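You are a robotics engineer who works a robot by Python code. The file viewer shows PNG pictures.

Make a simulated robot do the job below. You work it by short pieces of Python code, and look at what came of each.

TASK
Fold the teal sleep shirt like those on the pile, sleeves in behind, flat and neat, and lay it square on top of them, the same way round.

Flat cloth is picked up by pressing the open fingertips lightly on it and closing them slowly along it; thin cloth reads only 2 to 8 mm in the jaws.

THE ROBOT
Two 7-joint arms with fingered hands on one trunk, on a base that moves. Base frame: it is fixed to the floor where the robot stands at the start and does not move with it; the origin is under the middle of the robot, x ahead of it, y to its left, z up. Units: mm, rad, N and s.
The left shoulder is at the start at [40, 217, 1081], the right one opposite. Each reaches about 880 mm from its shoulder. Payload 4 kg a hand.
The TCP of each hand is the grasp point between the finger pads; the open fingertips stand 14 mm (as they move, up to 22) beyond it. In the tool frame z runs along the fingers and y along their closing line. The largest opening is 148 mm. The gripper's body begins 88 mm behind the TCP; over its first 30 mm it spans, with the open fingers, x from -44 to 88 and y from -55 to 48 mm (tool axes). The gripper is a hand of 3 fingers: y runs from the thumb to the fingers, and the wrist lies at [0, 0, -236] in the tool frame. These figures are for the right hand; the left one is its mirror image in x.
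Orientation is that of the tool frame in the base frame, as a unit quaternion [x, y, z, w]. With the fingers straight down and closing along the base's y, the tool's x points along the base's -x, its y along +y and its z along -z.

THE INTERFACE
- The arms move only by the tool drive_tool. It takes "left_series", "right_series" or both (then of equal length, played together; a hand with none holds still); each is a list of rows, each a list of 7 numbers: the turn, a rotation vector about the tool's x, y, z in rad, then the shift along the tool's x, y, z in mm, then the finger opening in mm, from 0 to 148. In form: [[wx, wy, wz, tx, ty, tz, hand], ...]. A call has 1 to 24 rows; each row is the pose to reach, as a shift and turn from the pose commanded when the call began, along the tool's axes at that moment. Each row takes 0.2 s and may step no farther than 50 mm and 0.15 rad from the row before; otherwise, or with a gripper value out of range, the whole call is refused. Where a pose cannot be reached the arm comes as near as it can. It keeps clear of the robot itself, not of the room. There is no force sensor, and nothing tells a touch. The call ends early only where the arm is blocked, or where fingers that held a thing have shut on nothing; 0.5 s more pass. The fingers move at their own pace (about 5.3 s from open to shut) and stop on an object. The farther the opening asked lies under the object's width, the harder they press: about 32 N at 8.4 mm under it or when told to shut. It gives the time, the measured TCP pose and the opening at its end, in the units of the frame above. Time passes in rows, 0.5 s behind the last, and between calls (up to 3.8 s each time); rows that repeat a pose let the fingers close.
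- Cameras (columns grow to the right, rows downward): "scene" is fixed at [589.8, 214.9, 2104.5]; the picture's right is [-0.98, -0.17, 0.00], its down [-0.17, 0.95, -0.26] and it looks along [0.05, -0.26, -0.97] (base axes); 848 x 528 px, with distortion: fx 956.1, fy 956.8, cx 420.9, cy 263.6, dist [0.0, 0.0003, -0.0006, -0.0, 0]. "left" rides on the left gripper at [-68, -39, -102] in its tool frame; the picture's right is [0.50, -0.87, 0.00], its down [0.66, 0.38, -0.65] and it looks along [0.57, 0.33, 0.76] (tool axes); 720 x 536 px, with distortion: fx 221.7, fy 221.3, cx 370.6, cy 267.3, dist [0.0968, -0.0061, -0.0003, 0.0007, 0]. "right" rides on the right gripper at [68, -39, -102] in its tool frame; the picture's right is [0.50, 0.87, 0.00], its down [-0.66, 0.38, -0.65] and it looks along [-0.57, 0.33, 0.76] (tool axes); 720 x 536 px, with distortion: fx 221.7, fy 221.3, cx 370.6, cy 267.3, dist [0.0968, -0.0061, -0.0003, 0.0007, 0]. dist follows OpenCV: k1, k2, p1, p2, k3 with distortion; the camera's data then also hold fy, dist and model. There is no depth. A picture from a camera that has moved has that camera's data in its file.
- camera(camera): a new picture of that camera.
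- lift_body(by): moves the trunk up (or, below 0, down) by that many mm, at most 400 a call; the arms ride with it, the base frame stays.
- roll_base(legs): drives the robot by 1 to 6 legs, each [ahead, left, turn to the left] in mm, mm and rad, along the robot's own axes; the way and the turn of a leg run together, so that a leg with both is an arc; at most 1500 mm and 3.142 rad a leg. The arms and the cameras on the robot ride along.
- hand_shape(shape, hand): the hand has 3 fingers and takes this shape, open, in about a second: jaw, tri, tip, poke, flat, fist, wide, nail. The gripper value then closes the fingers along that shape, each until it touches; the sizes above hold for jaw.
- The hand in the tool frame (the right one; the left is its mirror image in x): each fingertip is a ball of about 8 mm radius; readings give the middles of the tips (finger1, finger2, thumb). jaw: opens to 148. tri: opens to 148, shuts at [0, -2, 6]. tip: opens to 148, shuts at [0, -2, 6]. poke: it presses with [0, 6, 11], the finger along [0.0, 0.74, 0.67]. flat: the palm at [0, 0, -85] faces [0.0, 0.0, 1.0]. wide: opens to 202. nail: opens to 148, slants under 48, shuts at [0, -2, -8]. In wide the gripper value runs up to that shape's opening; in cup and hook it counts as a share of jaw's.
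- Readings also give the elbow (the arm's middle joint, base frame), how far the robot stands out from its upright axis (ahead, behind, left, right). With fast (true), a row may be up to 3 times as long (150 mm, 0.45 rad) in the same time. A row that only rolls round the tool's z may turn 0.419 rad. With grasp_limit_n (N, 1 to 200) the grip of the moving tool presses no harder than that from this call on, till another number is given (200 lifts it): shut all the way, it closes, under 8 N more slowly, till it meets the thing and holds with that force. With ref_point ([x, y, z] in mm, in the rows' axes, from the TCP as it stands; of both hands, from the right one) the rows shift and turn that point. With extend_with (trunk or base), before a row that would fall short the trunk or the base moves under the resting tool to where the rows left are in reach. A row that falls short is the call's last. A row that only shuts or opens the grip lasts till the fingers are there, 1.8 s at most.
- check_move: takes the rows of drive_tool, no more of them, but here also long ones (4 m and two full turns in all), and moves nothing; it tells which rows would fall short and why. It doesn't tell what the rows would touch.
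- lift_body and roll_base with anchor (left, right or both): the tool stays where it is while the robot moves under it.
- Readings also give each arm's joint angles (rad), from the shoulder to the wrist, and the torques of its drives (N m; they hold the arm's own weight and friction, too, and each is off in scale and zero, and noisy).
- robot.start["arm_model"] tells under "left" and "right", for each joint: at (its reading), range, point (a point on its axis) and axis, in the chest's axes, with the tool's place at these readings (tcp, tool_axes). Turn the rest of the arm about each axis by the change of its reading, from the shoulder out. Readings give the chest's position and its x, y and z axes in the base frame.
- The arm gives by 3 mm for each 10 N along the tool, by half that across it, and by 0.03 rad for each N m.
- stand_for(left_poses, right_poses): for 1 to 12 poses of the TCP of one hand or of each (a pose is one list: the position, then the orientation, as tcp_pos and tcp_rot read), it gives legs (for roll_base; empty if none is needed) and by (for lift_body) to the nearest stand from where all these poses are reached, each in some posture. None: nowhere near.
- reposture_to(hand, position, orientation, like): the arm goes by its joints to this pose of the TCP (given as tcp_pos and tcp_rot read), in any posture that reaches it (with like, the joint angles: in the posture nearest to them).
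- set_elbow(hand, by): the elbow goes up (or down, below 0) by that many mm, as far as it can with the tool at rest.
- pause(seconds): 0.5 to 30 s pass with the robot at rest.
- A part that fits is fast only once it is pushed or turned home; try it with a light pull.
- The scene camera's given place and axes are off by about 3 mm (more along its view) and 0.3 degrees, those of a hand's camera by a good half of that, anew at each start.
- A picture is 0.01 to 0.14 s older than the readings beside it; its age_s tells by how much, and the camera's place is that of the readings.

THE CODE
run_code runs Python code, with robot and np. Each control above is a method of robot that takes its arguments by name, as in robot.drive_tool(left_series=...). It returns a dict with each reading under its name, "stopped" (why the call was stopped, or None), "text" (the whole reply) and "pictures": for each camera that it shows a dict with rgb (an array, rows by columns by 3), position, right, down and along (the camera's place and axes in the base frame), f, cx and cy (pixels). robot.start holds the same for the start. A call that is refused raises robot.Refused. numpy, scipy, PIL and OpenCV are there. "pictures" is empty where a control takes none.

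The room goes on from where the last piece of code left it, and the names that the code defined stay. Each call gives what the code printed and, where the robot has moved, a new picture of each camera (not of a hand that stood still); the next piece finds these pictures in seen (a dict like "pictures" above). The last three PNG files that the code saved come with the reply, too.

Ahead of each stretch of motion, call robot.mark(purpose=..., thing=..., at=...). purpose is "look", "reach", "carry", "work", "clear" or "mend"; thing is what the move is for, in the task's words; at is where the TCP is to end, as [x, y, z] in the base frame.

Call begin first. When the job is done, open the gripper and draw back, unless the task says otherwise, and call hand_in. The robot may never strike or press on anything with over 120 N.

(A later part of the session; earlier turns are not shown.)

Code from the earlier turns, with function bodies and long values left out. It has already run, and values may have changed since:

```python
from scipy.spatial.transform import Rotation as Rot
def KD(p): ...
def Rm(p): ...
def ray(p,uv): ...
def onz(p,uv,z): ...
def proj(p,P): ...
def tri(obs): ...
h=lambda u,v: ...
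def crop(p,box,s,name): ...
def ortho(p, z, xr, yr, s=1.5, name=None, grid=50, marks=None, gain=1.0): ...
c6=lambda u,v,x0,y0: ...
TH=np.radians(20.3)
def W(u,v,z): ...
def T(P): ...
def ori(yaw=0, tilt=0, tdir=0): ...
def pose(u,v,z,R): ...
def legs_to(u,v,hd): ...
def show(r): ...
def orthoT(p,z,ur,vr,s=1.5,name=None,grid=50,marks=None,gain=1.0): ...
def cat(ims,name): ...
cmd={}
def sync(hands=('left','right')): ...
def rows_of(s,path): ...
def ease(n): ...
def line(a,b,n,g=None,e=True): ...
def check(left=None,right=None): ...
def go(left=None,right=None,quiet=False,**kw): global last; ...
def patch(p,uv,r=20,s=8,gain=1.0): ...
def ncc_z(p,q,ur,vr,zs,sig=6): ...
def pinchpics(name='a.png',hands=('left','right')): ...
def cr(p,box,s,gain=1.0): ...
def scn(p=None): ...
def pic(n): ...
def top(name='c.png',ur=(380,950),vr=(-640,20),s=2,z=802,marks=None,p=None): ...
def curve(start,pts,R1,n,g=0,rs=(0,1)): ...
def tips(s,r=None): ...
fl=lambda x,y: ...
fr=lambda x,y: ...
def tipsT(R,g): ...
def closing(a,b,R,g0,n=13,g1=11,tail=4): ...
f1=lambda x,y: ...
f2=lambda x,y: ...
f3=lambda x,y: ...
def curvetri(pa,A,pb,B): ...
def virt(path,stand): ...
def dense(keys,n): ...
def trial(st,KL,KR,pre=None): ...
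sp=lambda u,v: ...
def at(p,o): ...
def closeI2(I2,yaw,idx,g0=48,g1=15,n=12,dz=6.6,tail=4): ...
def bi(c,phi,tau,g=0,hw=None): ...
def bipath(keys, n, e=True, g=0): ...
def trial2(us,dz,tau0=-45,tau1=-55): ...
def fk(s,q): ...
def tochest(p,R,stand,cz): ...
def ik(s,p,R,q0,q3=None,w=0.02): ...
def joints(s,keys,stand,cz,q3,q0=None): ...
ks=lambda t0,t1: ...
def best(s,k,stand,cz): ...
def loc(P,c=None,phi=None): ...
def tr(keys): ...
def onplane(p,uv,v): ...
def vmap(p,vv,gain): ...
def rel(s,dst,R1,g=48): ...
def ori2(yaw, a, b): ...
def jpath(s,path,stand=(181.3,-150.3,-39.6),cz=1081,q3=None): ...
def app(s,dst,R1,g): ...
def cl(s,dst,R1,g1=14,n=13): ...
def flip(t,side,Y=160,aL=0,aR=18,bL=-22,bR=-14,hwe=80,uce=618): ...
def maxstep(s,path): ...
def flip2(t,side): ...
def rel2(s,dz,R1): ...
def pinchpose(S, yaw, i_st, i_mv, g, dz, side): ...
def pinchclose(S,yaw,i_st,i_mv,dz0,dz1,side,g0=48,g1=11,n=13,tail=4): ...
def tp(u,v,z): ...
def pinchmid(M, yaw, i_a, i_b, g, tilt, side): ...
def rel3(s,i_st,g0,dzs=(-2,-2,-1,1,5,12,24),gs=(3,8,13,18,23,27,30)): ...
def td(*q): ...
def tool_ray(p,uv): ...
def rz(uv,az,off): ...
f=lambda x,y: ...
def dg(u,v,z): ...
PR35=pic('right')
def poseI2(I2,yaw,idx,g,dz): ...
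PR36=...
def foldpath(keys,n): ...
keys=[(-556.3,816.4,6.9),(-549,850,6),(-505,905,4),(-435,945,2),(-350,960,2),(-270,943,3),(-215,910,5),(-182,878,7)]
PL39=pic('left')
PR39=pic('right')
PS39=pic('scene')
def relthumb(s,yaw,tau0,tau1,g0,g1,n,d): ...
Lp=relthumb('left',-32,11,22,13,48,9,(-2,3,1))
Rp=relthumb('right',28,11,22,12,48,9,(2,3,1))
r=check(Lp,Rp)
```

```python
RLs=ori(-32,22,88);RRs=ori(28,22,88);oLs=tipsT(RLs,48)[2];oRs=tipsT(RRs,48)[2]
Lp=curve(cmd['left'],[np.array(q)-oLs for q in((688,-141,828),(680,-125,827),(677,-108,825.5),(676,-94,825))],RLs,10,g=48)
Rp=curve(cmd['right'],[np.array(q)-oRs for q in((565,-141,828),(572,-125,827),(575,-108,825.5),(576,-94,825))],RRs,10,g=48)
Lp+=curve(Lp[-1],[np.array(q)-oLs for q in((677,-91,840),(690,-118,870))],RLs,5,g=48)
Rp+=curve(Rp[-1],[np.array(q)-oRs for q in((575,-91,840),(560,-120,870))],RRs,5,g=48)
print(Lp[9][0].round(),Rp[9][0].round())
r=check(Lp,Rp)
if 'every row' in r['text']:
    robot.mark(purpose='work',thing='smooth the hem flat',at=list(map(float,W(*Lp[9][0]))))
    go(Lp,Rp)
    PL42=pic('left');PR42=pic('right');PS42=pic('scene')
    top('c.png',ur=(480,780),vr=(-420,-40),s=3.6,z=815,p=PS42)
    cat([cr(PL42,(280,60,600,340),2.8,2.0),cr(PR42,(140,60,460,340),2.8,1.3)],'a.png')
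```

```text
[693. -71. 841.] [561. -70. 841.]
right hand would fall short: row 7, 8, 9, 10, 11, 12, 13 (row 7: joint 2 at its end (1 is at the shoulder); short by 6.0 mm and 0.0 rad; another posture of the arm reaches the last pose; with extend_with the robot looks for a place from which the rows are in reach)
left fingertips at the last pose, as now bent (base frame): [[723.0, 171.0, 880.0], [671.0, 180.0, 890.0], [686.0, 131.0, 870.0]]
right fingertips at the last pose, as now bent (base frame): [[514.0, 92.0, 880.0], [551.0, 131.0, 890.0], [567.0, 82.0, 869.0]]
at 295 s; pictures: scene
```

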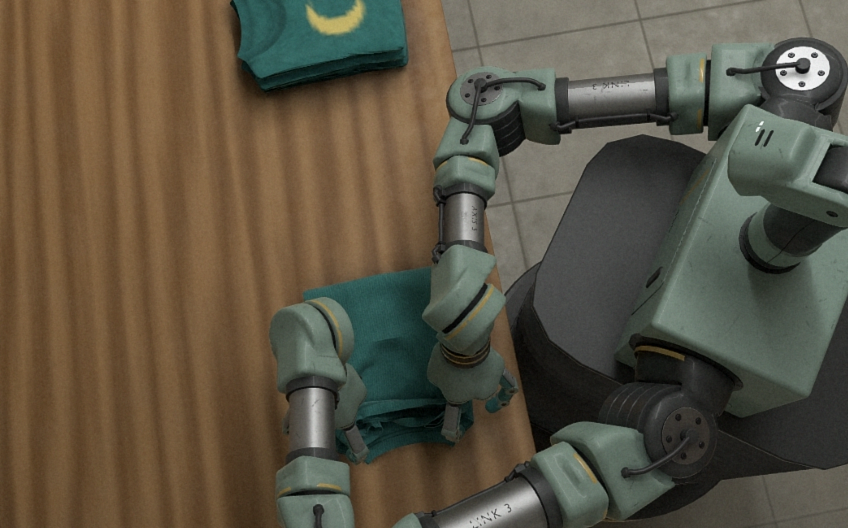

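```python
def stroke(s,yaw,keys,n):
    p,R,_=cmd[s];S=p+tipsT(R,48)[2]
    K=np.array([list(S)+[22]]+[list(k) for k in keys],float);d=np.r_[0,np.cumsum(np.linalg.norm(np.diff(K[:,:3],axis=0),axis=1))];d/=d[-1]
    from scipy.interpolate import PchipInterpolator
    cs=PchipInterpolator(d,K);out=[]
    for k in cs(np.arange(1,n+1)/n):
        R=ori(yaw,k[3],88);out.append((k[:3]-tipsT(R,48)[2],R,48))
    return out
kl=[(688,-141,828,23),(681,-125,827,25),(678,-108,825.5,28),(677,-96,825,30)]
kr=[(565,-141,828,23),(571,-125,827,26),(574,-108,825.5,30),(575,-96,825,33)]
Lp=stroke('left',-32,kl,10);Rp=stroke('right',28,kr,10)
Lp+=curve(Lp[-1],[Lp[-1][0]+[1,1,15],Lp[-1][0]+[14,-30,42]],ori(-32,22,88),6,g=48)
Rp+=curve(Rp[-1],[Rp[-1][0]+[0,1,15],Rp[-1][0]+[-14,-32,42]],ori(28,25,88),6,g=48)
print(Lp[9][0].round(),Rp[9][0].round(),maxstep('right',Rp))
r=check(Lp,Rp)
if 'every row' in r['text']:
    robot.mark(purpose='work',thing='smooth the hem flat',at=list(map(float,W(*Lp[9][0]))))
    go(Lp,Rp)
    PL42=pic('left');PR42=pic('right');PS42=pic('scene')
    top('c.png',ur=(480,780),vr=(-420,-40),s=3.6,z=815,p=PS42)
    cat([cr(PL42,(280,60,600,340),2.8,2.0),cr(PR42,(140,60,460,340),2.8,1.3)],'a.png')
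```

```text
[694. -76. 844.] [560. -75. 845.] (np.float64(13.2), 0.03)
every row is in reach
left fingertips at the last pose, as now bent (base frame): [[727.0, 161.0, 880.0], [675.0, 170.0, 891.0], [691.0, 121.0, 870.0]]
right fingertips at the last pose, as now bent (base frame): [[518.0, 81.0, 881.0], [556.0, 121.0, 893.0], [572.0, 73.0, 869.0]]
stopped None t 298.9 base [ 198.8 -193.3] -15.6 chest z 1076.5
left tcp [ 706.5 -102.6  886. ] gap 48.4 tips [[-26.6, 15.8, 6.2], [25.8, 16.3, 5.5], [-0.7, -31.4, 6.2]] 
   q [2.103, 1.014, -2.164, 2.133, -2.112, 2.107, -1.204] tq [18.07, -4.2, 8.66, -1.22, 0.3, 0.18, -0.28] elbow [ 690.2   81.6 1172. ]
right tcp [ 546.8 -106.8  886.6] gap 48.2 tips [[28.2, 16.7, 5.6], [-28.5, 16.5, 5.8], [0.1, -32.2, 6.0]] 
   q [1.344, -0.368, -1.314, 1.698, -2.255, 1.81, 1.902] tq [11.48, -5.44, 4.16, 2.19, -0.13, -0.23, -0.08] elbow [ 457.8 -457.2 1010. ]
left meas-cmd [-1.2  3.  -0.1] rot err 0.003
right meas-cmd [ 1.1  0.6 -0.5] rot err 0.004
at 299 s; pictures: scene, right, left, c.png, a.png
```

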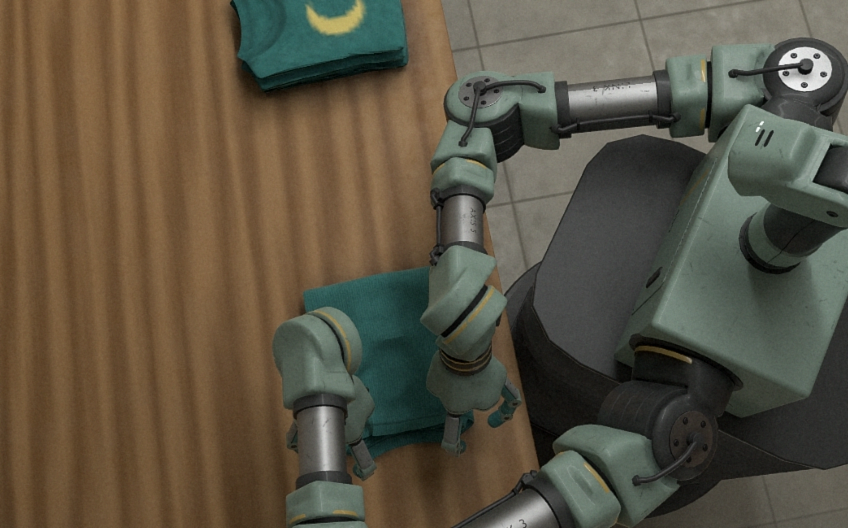

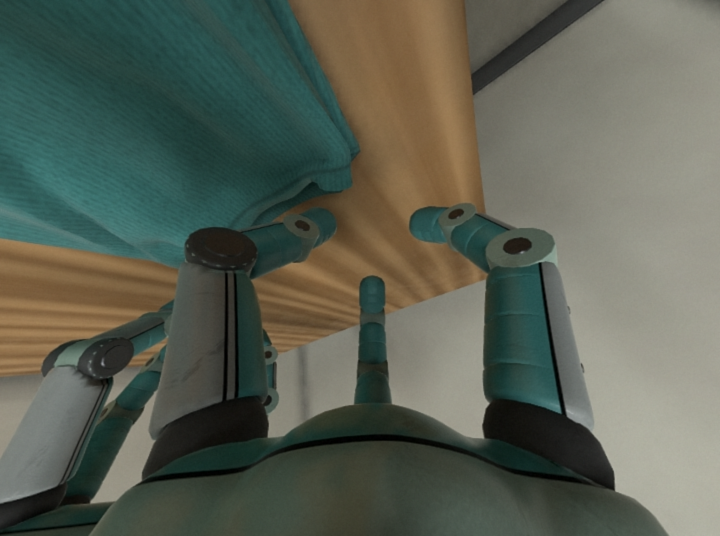

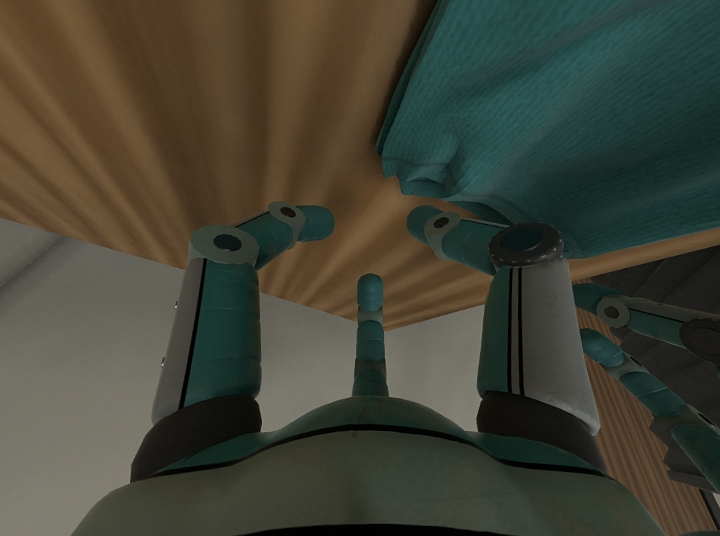

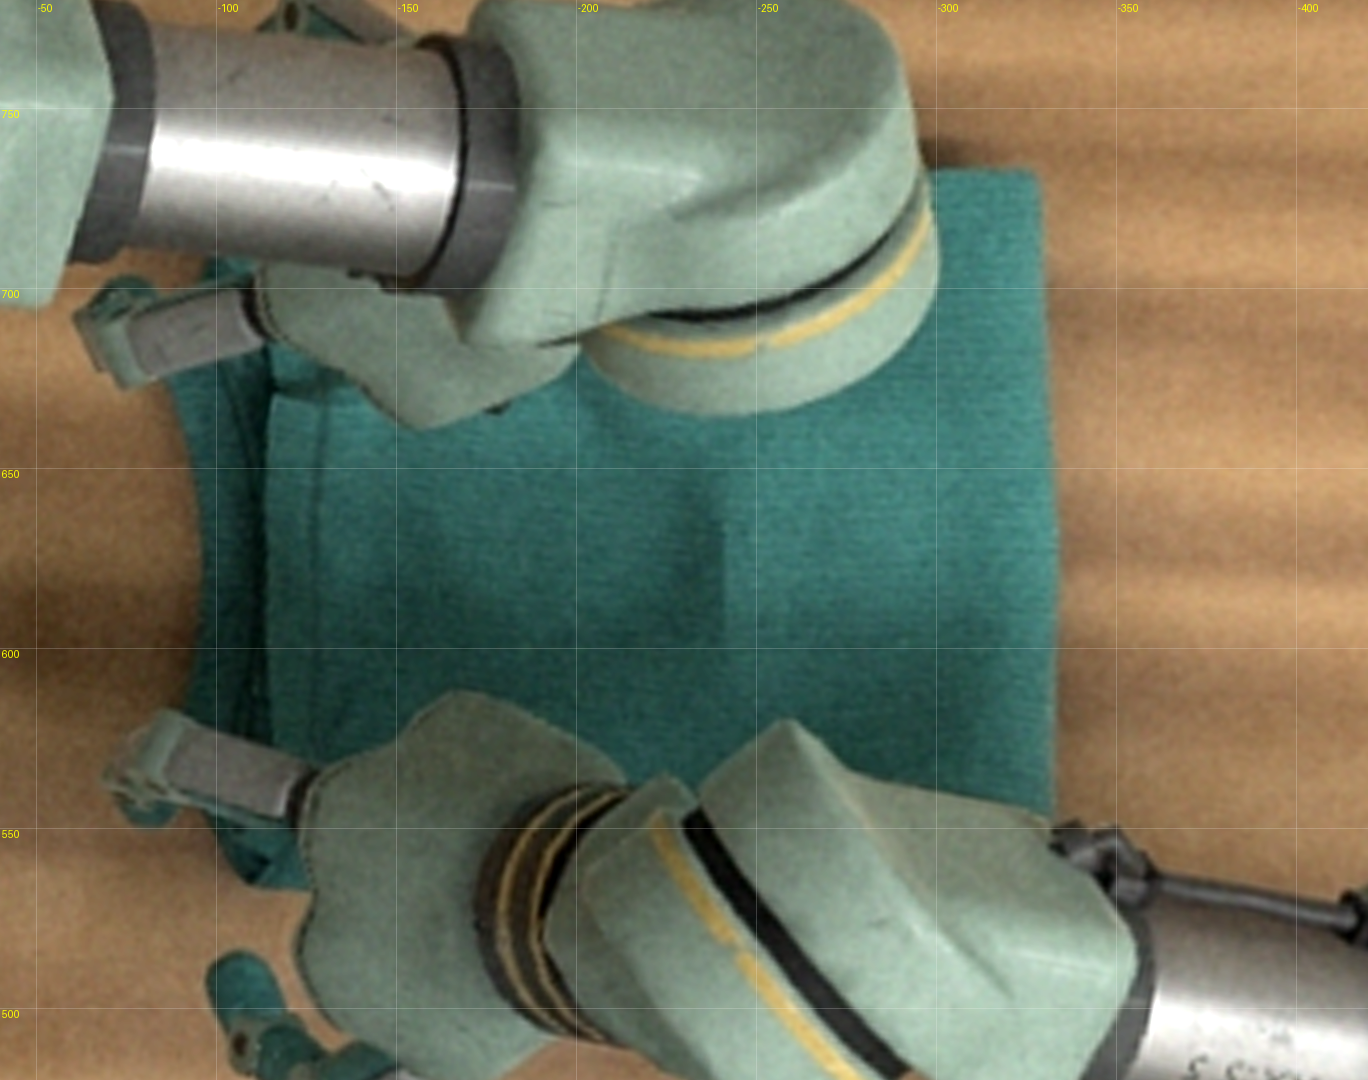

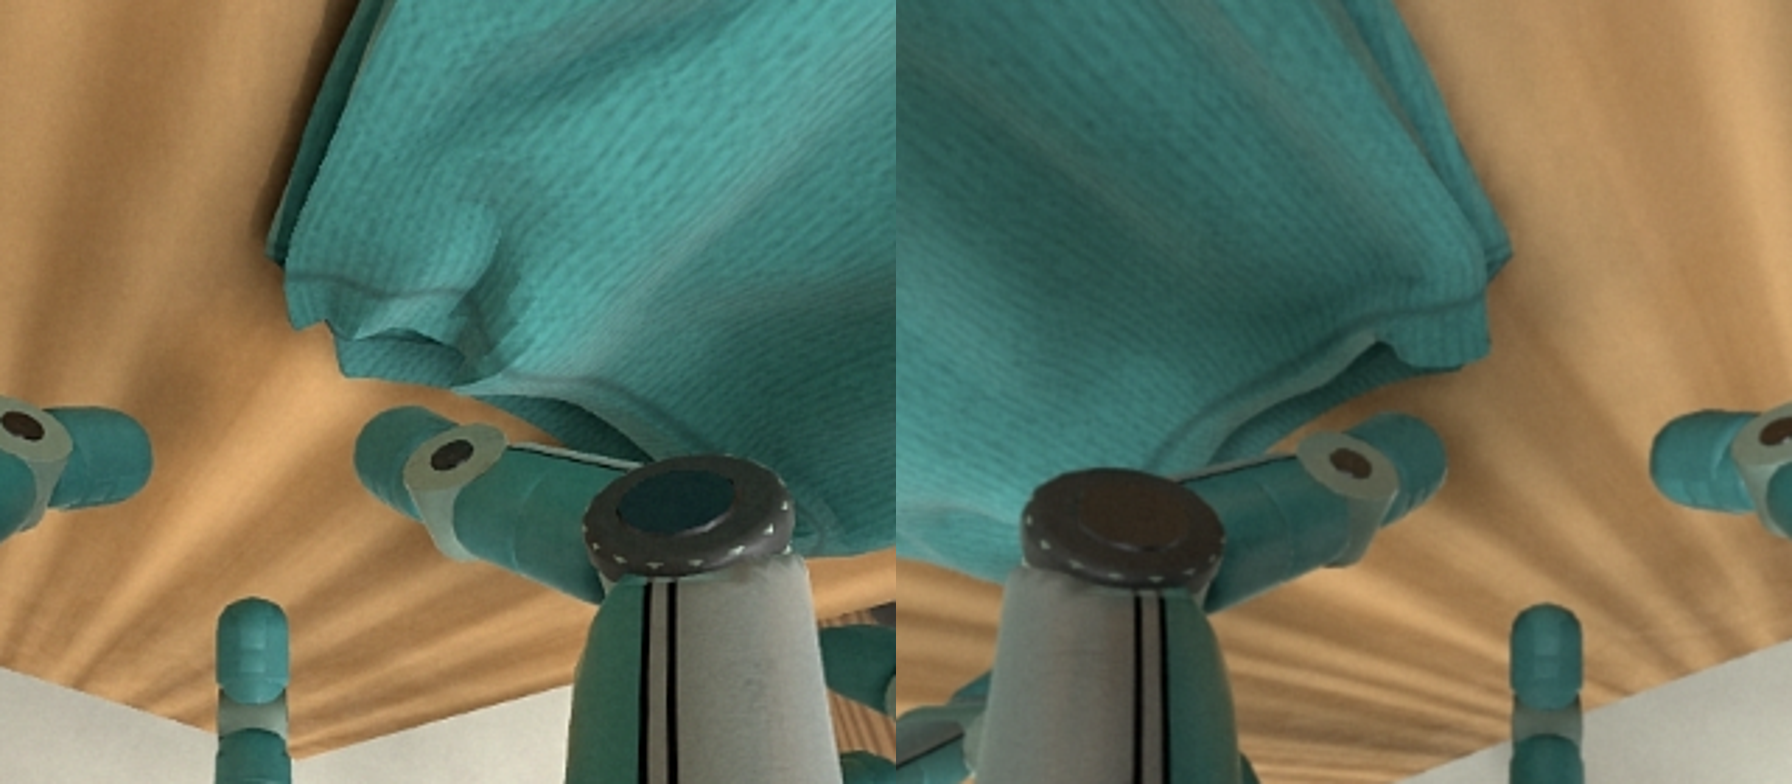

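```python
S0=robot.start['pictures']['scene']
a=orthoT(scn(S0),0,(-500,700),(-1400,200),0.6,grid=200,gain=1.6);b=orthoT(scn(PS42),0,(-500,700),(-1400,200),0.6,grid=200,gain=1.6)
cat([a,b],'a.png')
cat([orthoT(PR35,0,(-700,900),(-2000,0),0.45,grid=200,gain=1.3),orthoT(PR36,0,(-700,900),(-2000,0),0.45,grid=200,gain=1.3)],'b.png')
pp=[pic('scene')['rgb'].astype(float) for i in range(6)];PSp=dict(PS42);PSp['rgb']=np.mean(pp,0)
top('c.png',ur=(490,810),vr=(-860,-600),s=4,z=848,p=PSp)
```

```text
at 299 s; pictures: a.png, b.png, c.png
```

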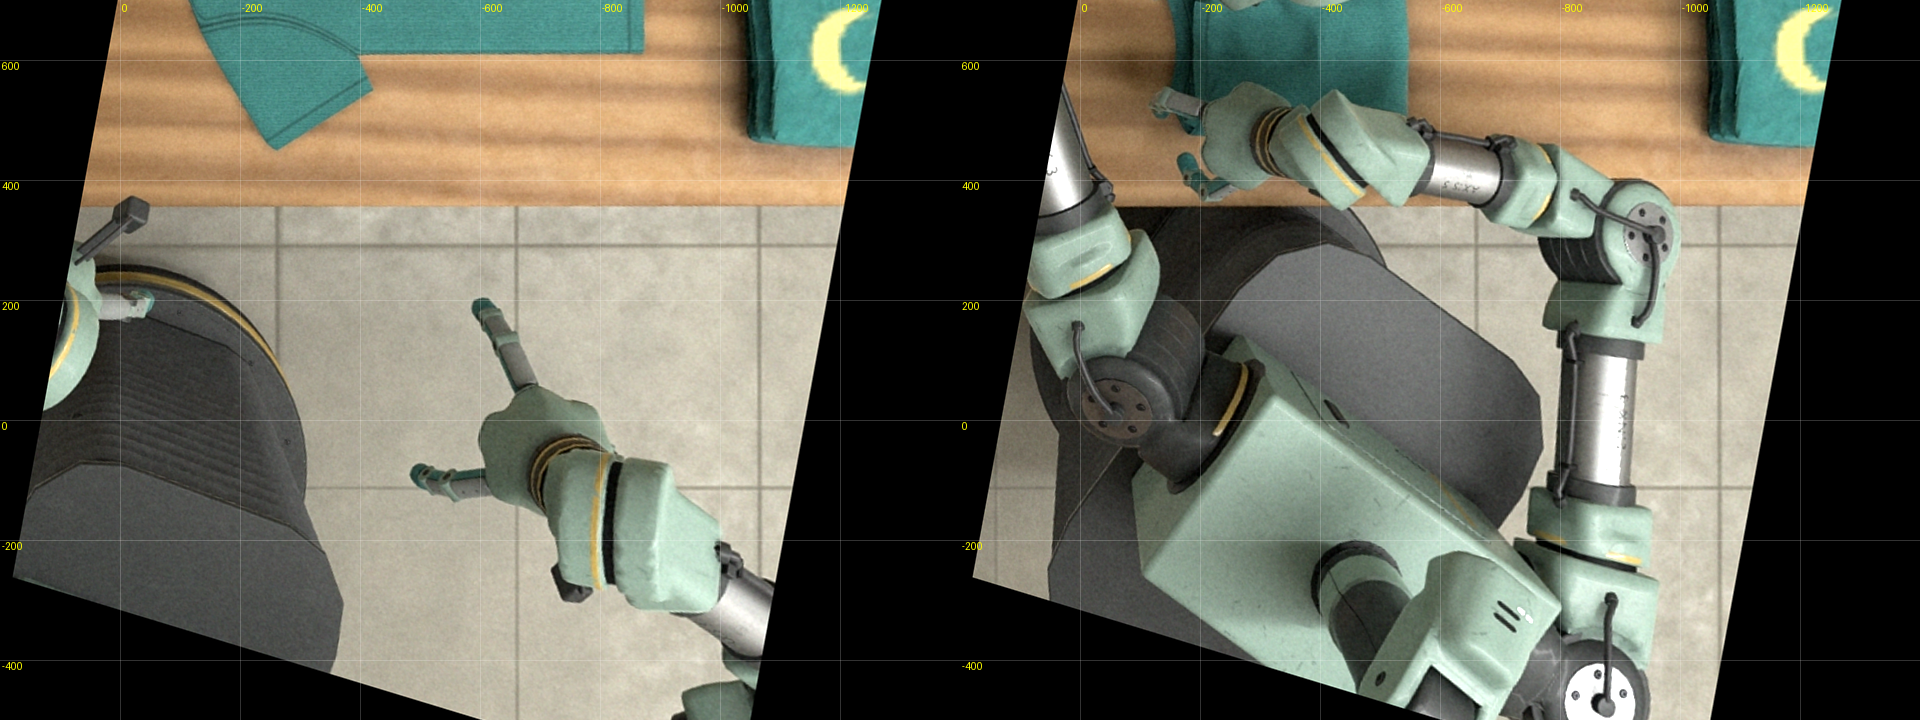

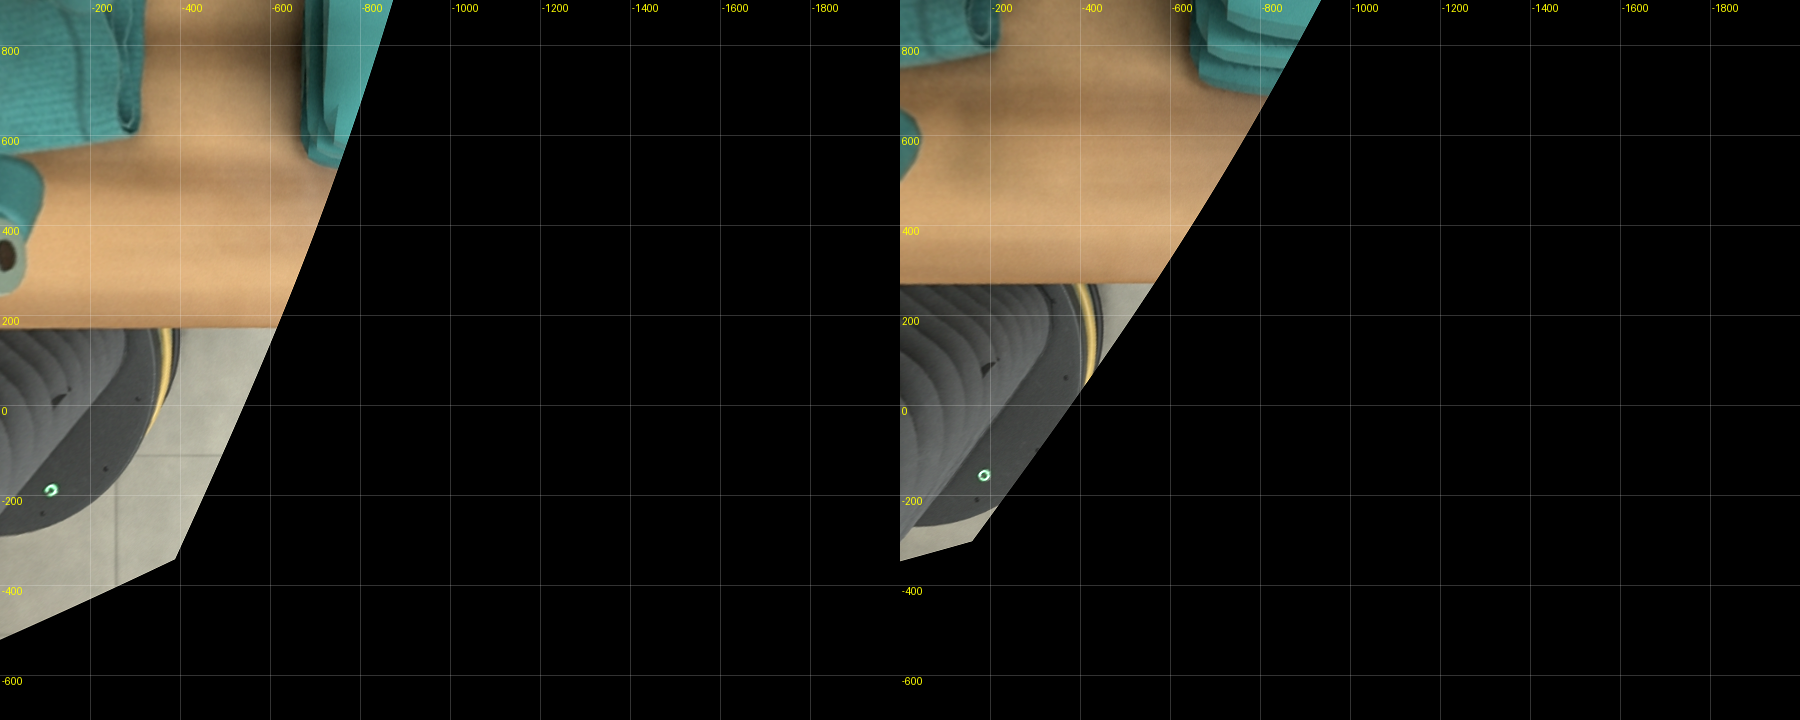

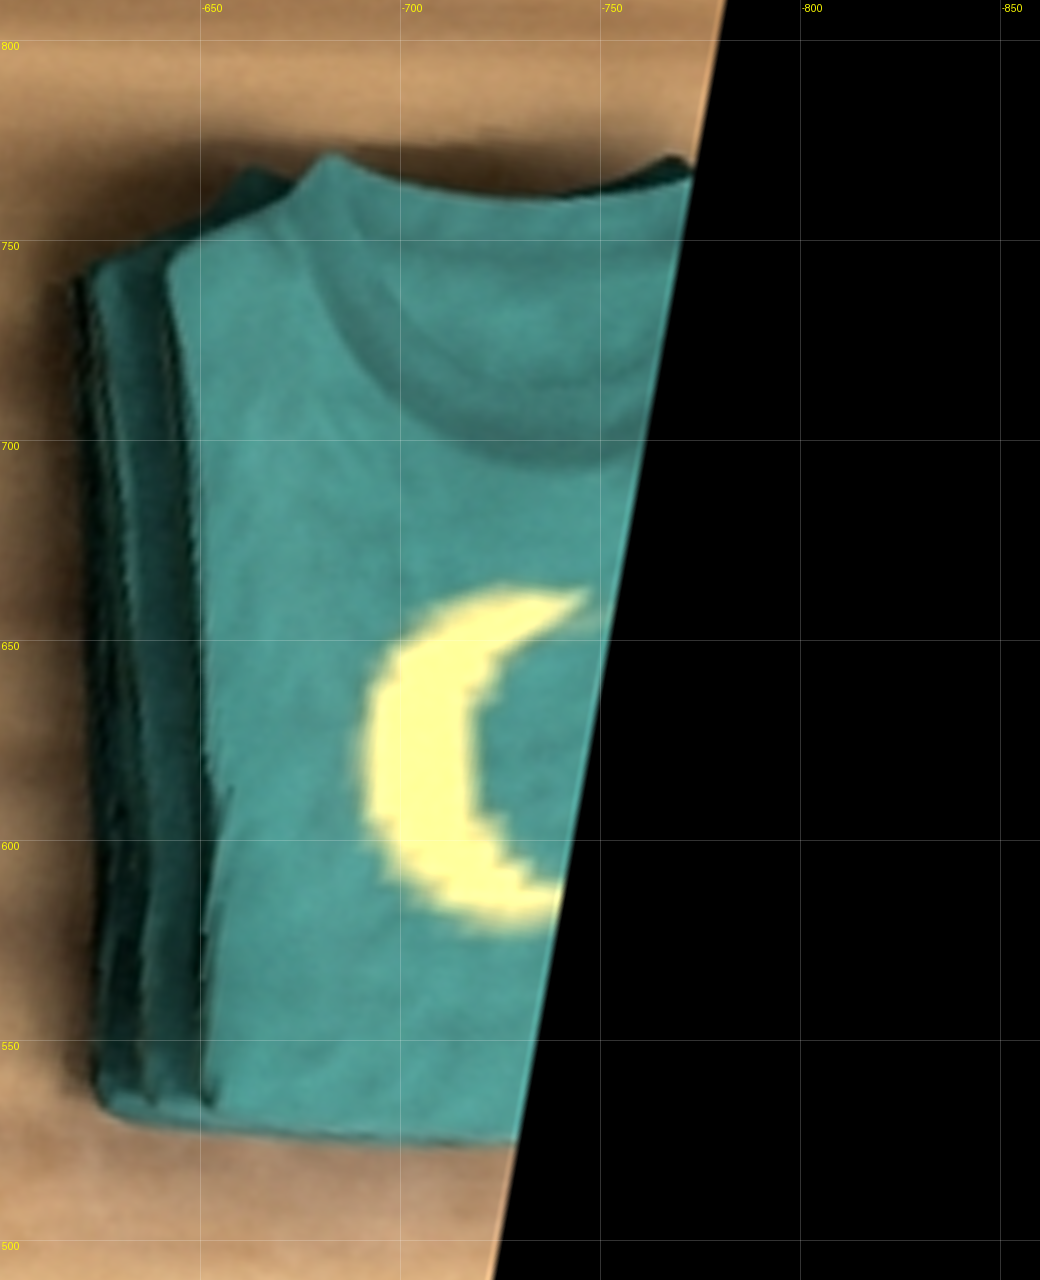

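```python
def poseTh(S,yaw,g,dz):
    d=np.sqrt(3)*(8+g/2);R=ori(yaw,np.degrees(np.arcsin(dz/d)),268);return (np.array(S,float)-tipsT(R,g)[2],R,g)
SL=np.array([699,-143,815.5]);SR=np.array([555,-146,815.5])
oL_=poseTh(SL,-32,48,6.6);oR_=poseTh(SR,28,48,6.6);cL_=poseTh(SL,-32,15,6.6);cR_=poseTh(SR,28,15,6.6)
print((oL_[0]+tipsT(oL_[1],48)).round(1),(oR_[0]+tipsT(oR_[1],48)).round(1),cL_[0],cR_[0],np.degrees(np.arcsin(6.6/(np.sqrt(3)*15.5))))
D2=(cL_[0]-cR_[0])/2;D2[2]=0
def bi2(c,phi,tau,g=0):
    d=Rot.from_euler('z',phi,degrees=True).apply(D2);c=np.array(c,float)
    return (c+d,ori(-32+phi,tau,268+phi),g),(c-d,ori(28+phi,tau,268+phi),g)
def tryB(st,ahead=385):
    h=np.radians(st[2]);cp=(st[0]+ahead*np.cos(h),st[1]+ahead*np.sin(h),1090)
    P=[bi2((627,-133,822),0,14),bi2((627,-150,890),0,10),bi2((620,-200,990),5,5),bi2((590,-235,1060),25,0),bi2(cp,90+st[2],0)]
    l=virt([(oL_[0]+[0,0,40],oL_[1],48),oL_]+[p[0] for p in P],st);r_=virt([(oR_[0]+[0,0,40],oR_[1],48),oR_]+[p[1] for p in P],st)
    res=robot.check_move(left_series=rows_of('left',l),right_series=rows_of('right',r_))
    print('==',st,np.round(cp),' | '.join(x[:200] for x in res['text'].split('\n') if 'fingertips' not in x))
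for st in [(195,-70,-36),(195,-40,-36),(195,-90,-28),(195,-60,-28),(195,-110,-20),(195,-80,-20),(195,-120,-12)]:tryB(st)
```

```text
[[ 700.9  -88.   808.9]
 [ 747.9 -117.2  812.2]
 [ 699.  -143.   815.5]] [[ 508.  -116.8  812.2]
 [ 556.9  -91.   808.9]
 [ 555.  -146.   815.5]] [ 707.3 -128.8  818. ] [ 547.8 -131.3  818. ] 14.231449181159832
== (195, -70, -36) [ 506. -296. 1090.] every row is in reach
== (195, -40, -36) [ 506. -266. 1090.] every row is in reach
== (195, -90, -28) [ 535. -271. 1090.] every row is in reach
== (195, -60, -28) [ 535. -241. 1090.] every row is in reach
== (195, -110, -20) [ 557. -242. 1090.] every row is in reach
== (195, -80, -20) [ 557. -212. 1090.] every row is in reach
== (195, -120, -12) [ 572. -200. 1090.] every row is in reach
at 299 s; pictures: scene
```

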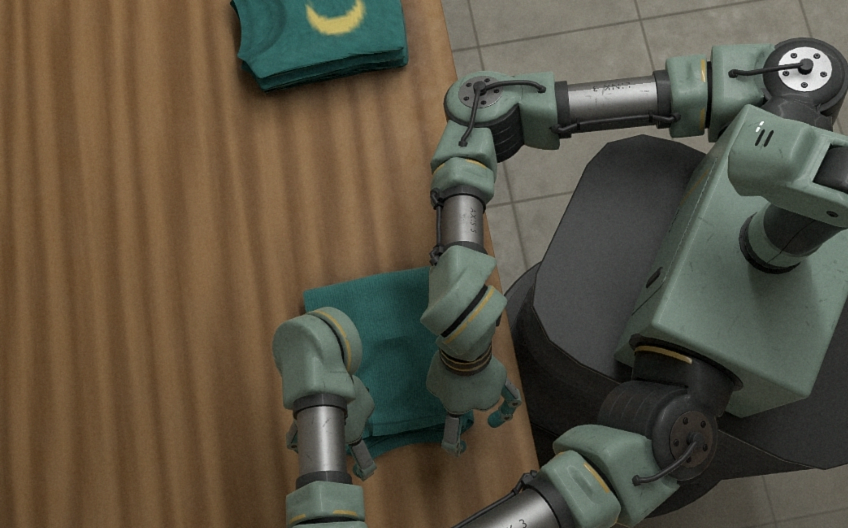

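```python
robot.mark(purpose='reach',thing='folded teal sleep shirt, shoulder corners',at=list(map(float,W(*oL_[0]))))
last=robot.roll_base(legs=legs_to(195,-100,TH-np.radians(22)),anchor='both');show(last);sync()
hL=(oL_[0]+[0,0,38],oL_[1],48);hR=(oR_[0]+[0,0,38],oR_[1],48)
Lp=line(cmd['left'],hL,7,g=48);Rp=line(cmd['right'],hR,7,g=48)
print(maxstep('left',Lp),maxstep('right',Rp))
r=check(Lp,Rp)
if 'every row' in r['text'] and not last['stopped']:
    go(Lp,Rp)
    PL43=pic('left');PR43=pic('right');PS43=pic('scene')
    top('c.png',ur=(480,780),vr=(-420,-40),s=3.6,z=815,p=PS43)
    cat([orthoT(PL43,812,(640,780),(-200,-60),6,grid=20,gain=2.0),orthoT(PR43,812,(480,620),(-200,-60),6,grid=20,gain=1.3)],'b.png')
    print(T(PL43['position']),T(PR43['position']))
```

```text
stopped None t 301.8 base [ 194.8 -100.9] -2.1 chest z 1077.7
left tcp [ 705.8 -101.6  886. ] gap 48.4 tips [[-26.6, 15.8, 6.2], [25.8, 16.3, 5.5], [-0.7, -31.4, 6.2]] 
   q [1.915, 0.429, -1.997, 1.703, -1.981, 2.028, -1.25] tq [25.73, -0.57, 8.49, -1.52, 0.12, 0.25, -0.25] elbow [ 664.5   78.3 1183. ]
right tcp [ 545.6 -105.7  887. ] gap 48.2 tips [[28.2, 16.7, 5.6], [-28.5, 16.5, 5.8], [0.1, -32.2, 6.0]] 
   q [1.312, 0.087, -1.208, 2.0, -2.243, 1.874, 1.944] tq [13.21, -4.77, 4.03, 1.53, -0.09, -0.27, -0.06] elbow [ 477.8 -455.   995. ]
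(np.float64(6.5), 0.095) (np.float64(6.3), 0.105)
every row is in reach
left fingertips at the last pose, as now bent (base frame): [[741.0, 150.0, 850.0], [688.0, 161.0, 847.0], [705.0, 109.0, 853.0]]
right fingertips at the last pose, as now bent (base frame): [[517.0, 67.0, 850.0], [554.0, 108.0, 847.0], [571.0, 56.0, 854.0]]
stopped None t 303.7 base [ 194.8 -100.9] -2.1 chest z 1077.7
left tcp [ 716.  -115.5  856.4] gap 48.4 tips [[-26.6, 15.8, 6.2], [25.8, 16.3, 5.5], [-0.7, -31.4, 6.2]] 
   q [1.717, 0.752, -1.731, 1.881, -1.969, 1.627, -1.112] tq [22.79, -0.66, 10.0, -0.71, 0.28, -0.18, -0.29] elbow [ 663.3  187.5 1116. ]
right tcp [ 539.6 -117.7  856.6] gap 48.2 tips [[28.2, 16.7, 5.6], [-28.5, 16.5, 5.8], [0.1, -32.2, 6.0]] 
   q [1.588, -0.166, -1.538, 1.819, -2.276, 2.122, 1.946] tq [12.68, -3.22, 4.24, 0.72, -0.18, -0.16, -0.09] elbow [ 512.3 -367.6 1086. ]
left meas-cmd [ 0.  -0.1  0.2] rot err 0.003
right meas-cmd [-0.4 -0.5  0.4] rot err 0.001
[ 753.1 -171.5  965.7] [ 498.2 -171.9  966.4]
at 304 s; pictures: scene, right, left, c.png, b.png
```

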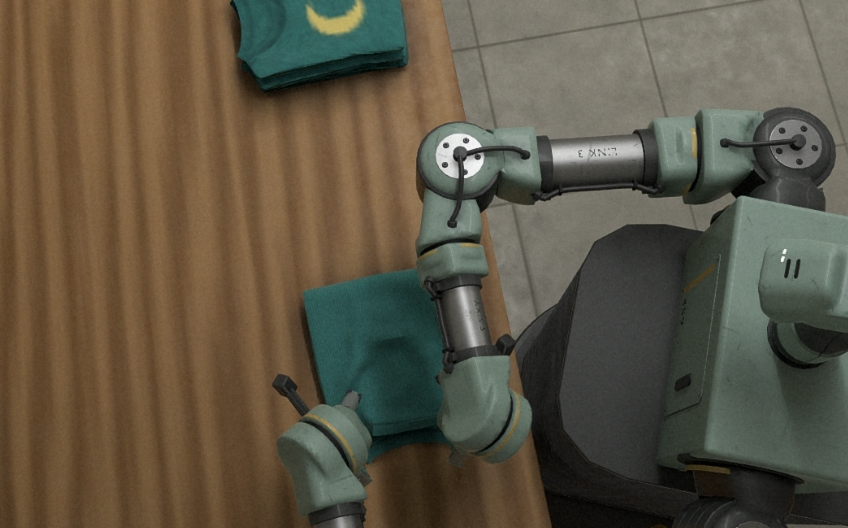

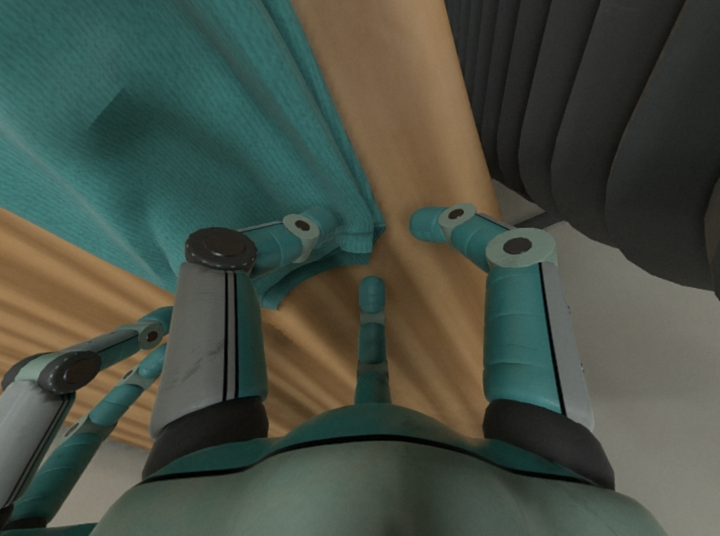

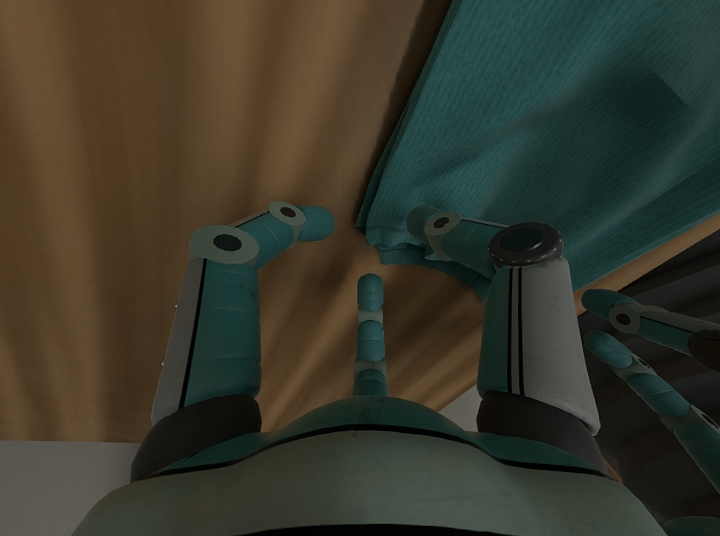

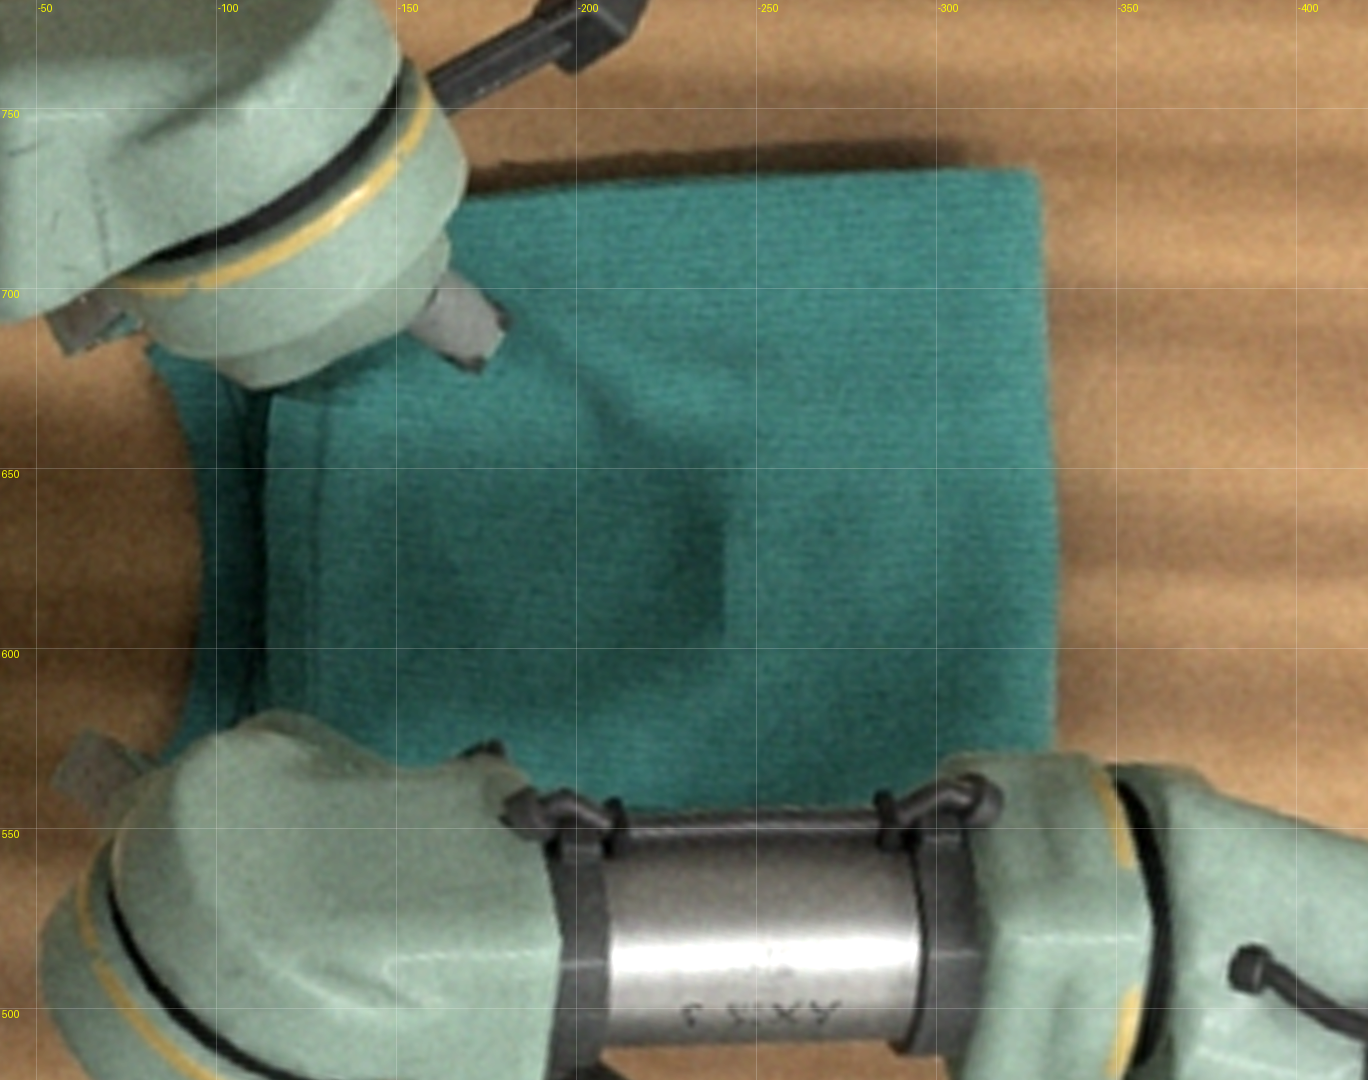

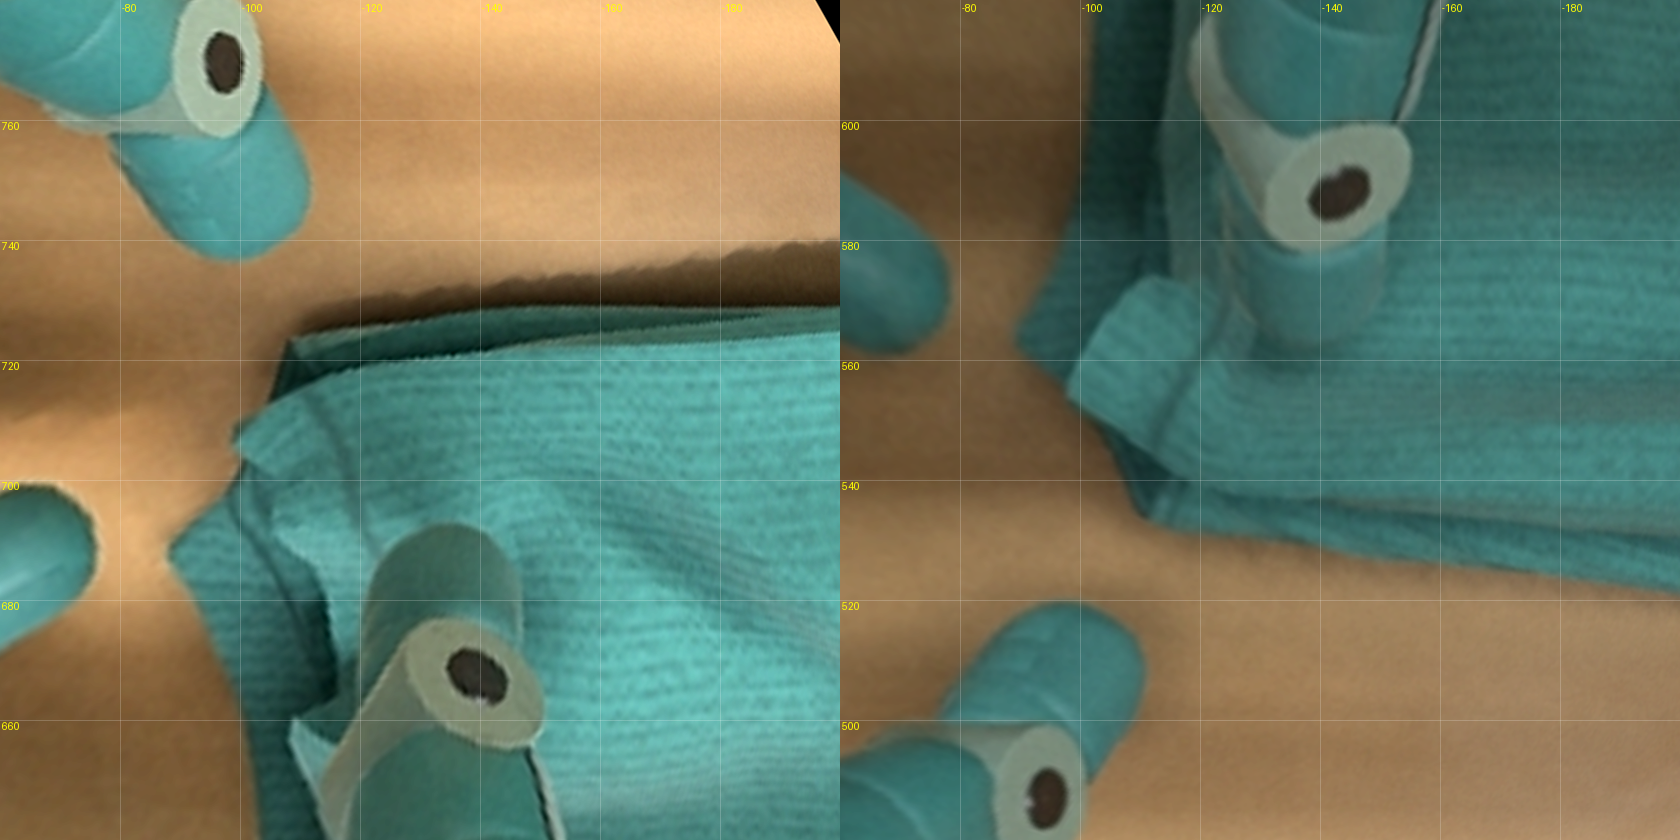

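```python
SL=np.array([701,-139,815.5]);SR=np.array([553,-141,815.5])
oL_=poseTh(SL,-32,48,6.6);oR_=poseTh(SR,28,48,6.6)
go(line(cmd['left'],oL_,6,g=48),line(cmd['right'],oR_,6,g=48));print(tips('left').round(1),tips('right').round(1))
PL44=pic('left');PR44=pic('right')
cat([cr(PL44,(270,160,470,340),4.4,2.2),cr(PR44,(270,160,470,340),4.4,1.4)],'a.png')
```

```text
stopped None t 305.5 base [ 194.8 -100.9] -2.1 chest z 1077.8
left tcp [ 718.  -111.3  819.1] gap 48.1 tips [[-26.6, 15.8, 6.2], [25.8, 16.3, 5.5], [-0.7, -31.4, 6.2]] 
   q [1.644, 0.761, -1.749, 1.878, -2.012, 1.562, -1.093] tq [21.38, -0.27, 8.7, -0.32, 0.26, 0.02, -0.3] elbow [ 664.   189.4 1094. ]
right tcp [ 537.5 -112.3  819. ] gap 48.6 tips [[28.2, 16.7, 5.6], [-28.5, 16.5, 5.8], [0.1, -32.2, 6.0]] 
   q [1.518, -0.18, -1.6, 1.81, -2.327, 2.075, 1.981] tq [11.86, -4.08, 4.05, 0.94, -0.15, -0.2, -0.12] elbow [ 512.2 -362.2 1059. ]
left meas-cmd [0.  0.  0.9] rot err 0.003
right meas-cmd [-0.5 -0.   0.8] rot err 0.002
[[ 748.9 -112.8  813. ]
 [ 704.7  -84.7  810.3]
 [ 701.9 -138.8  816.3]] [[ 504.8 -111.5  813.4]
 [ 554.9  -85.2  809.8]
 [ 552.6 -141.2  816.4]]
at 306 s; pictures: scene, right, left, a.png
```

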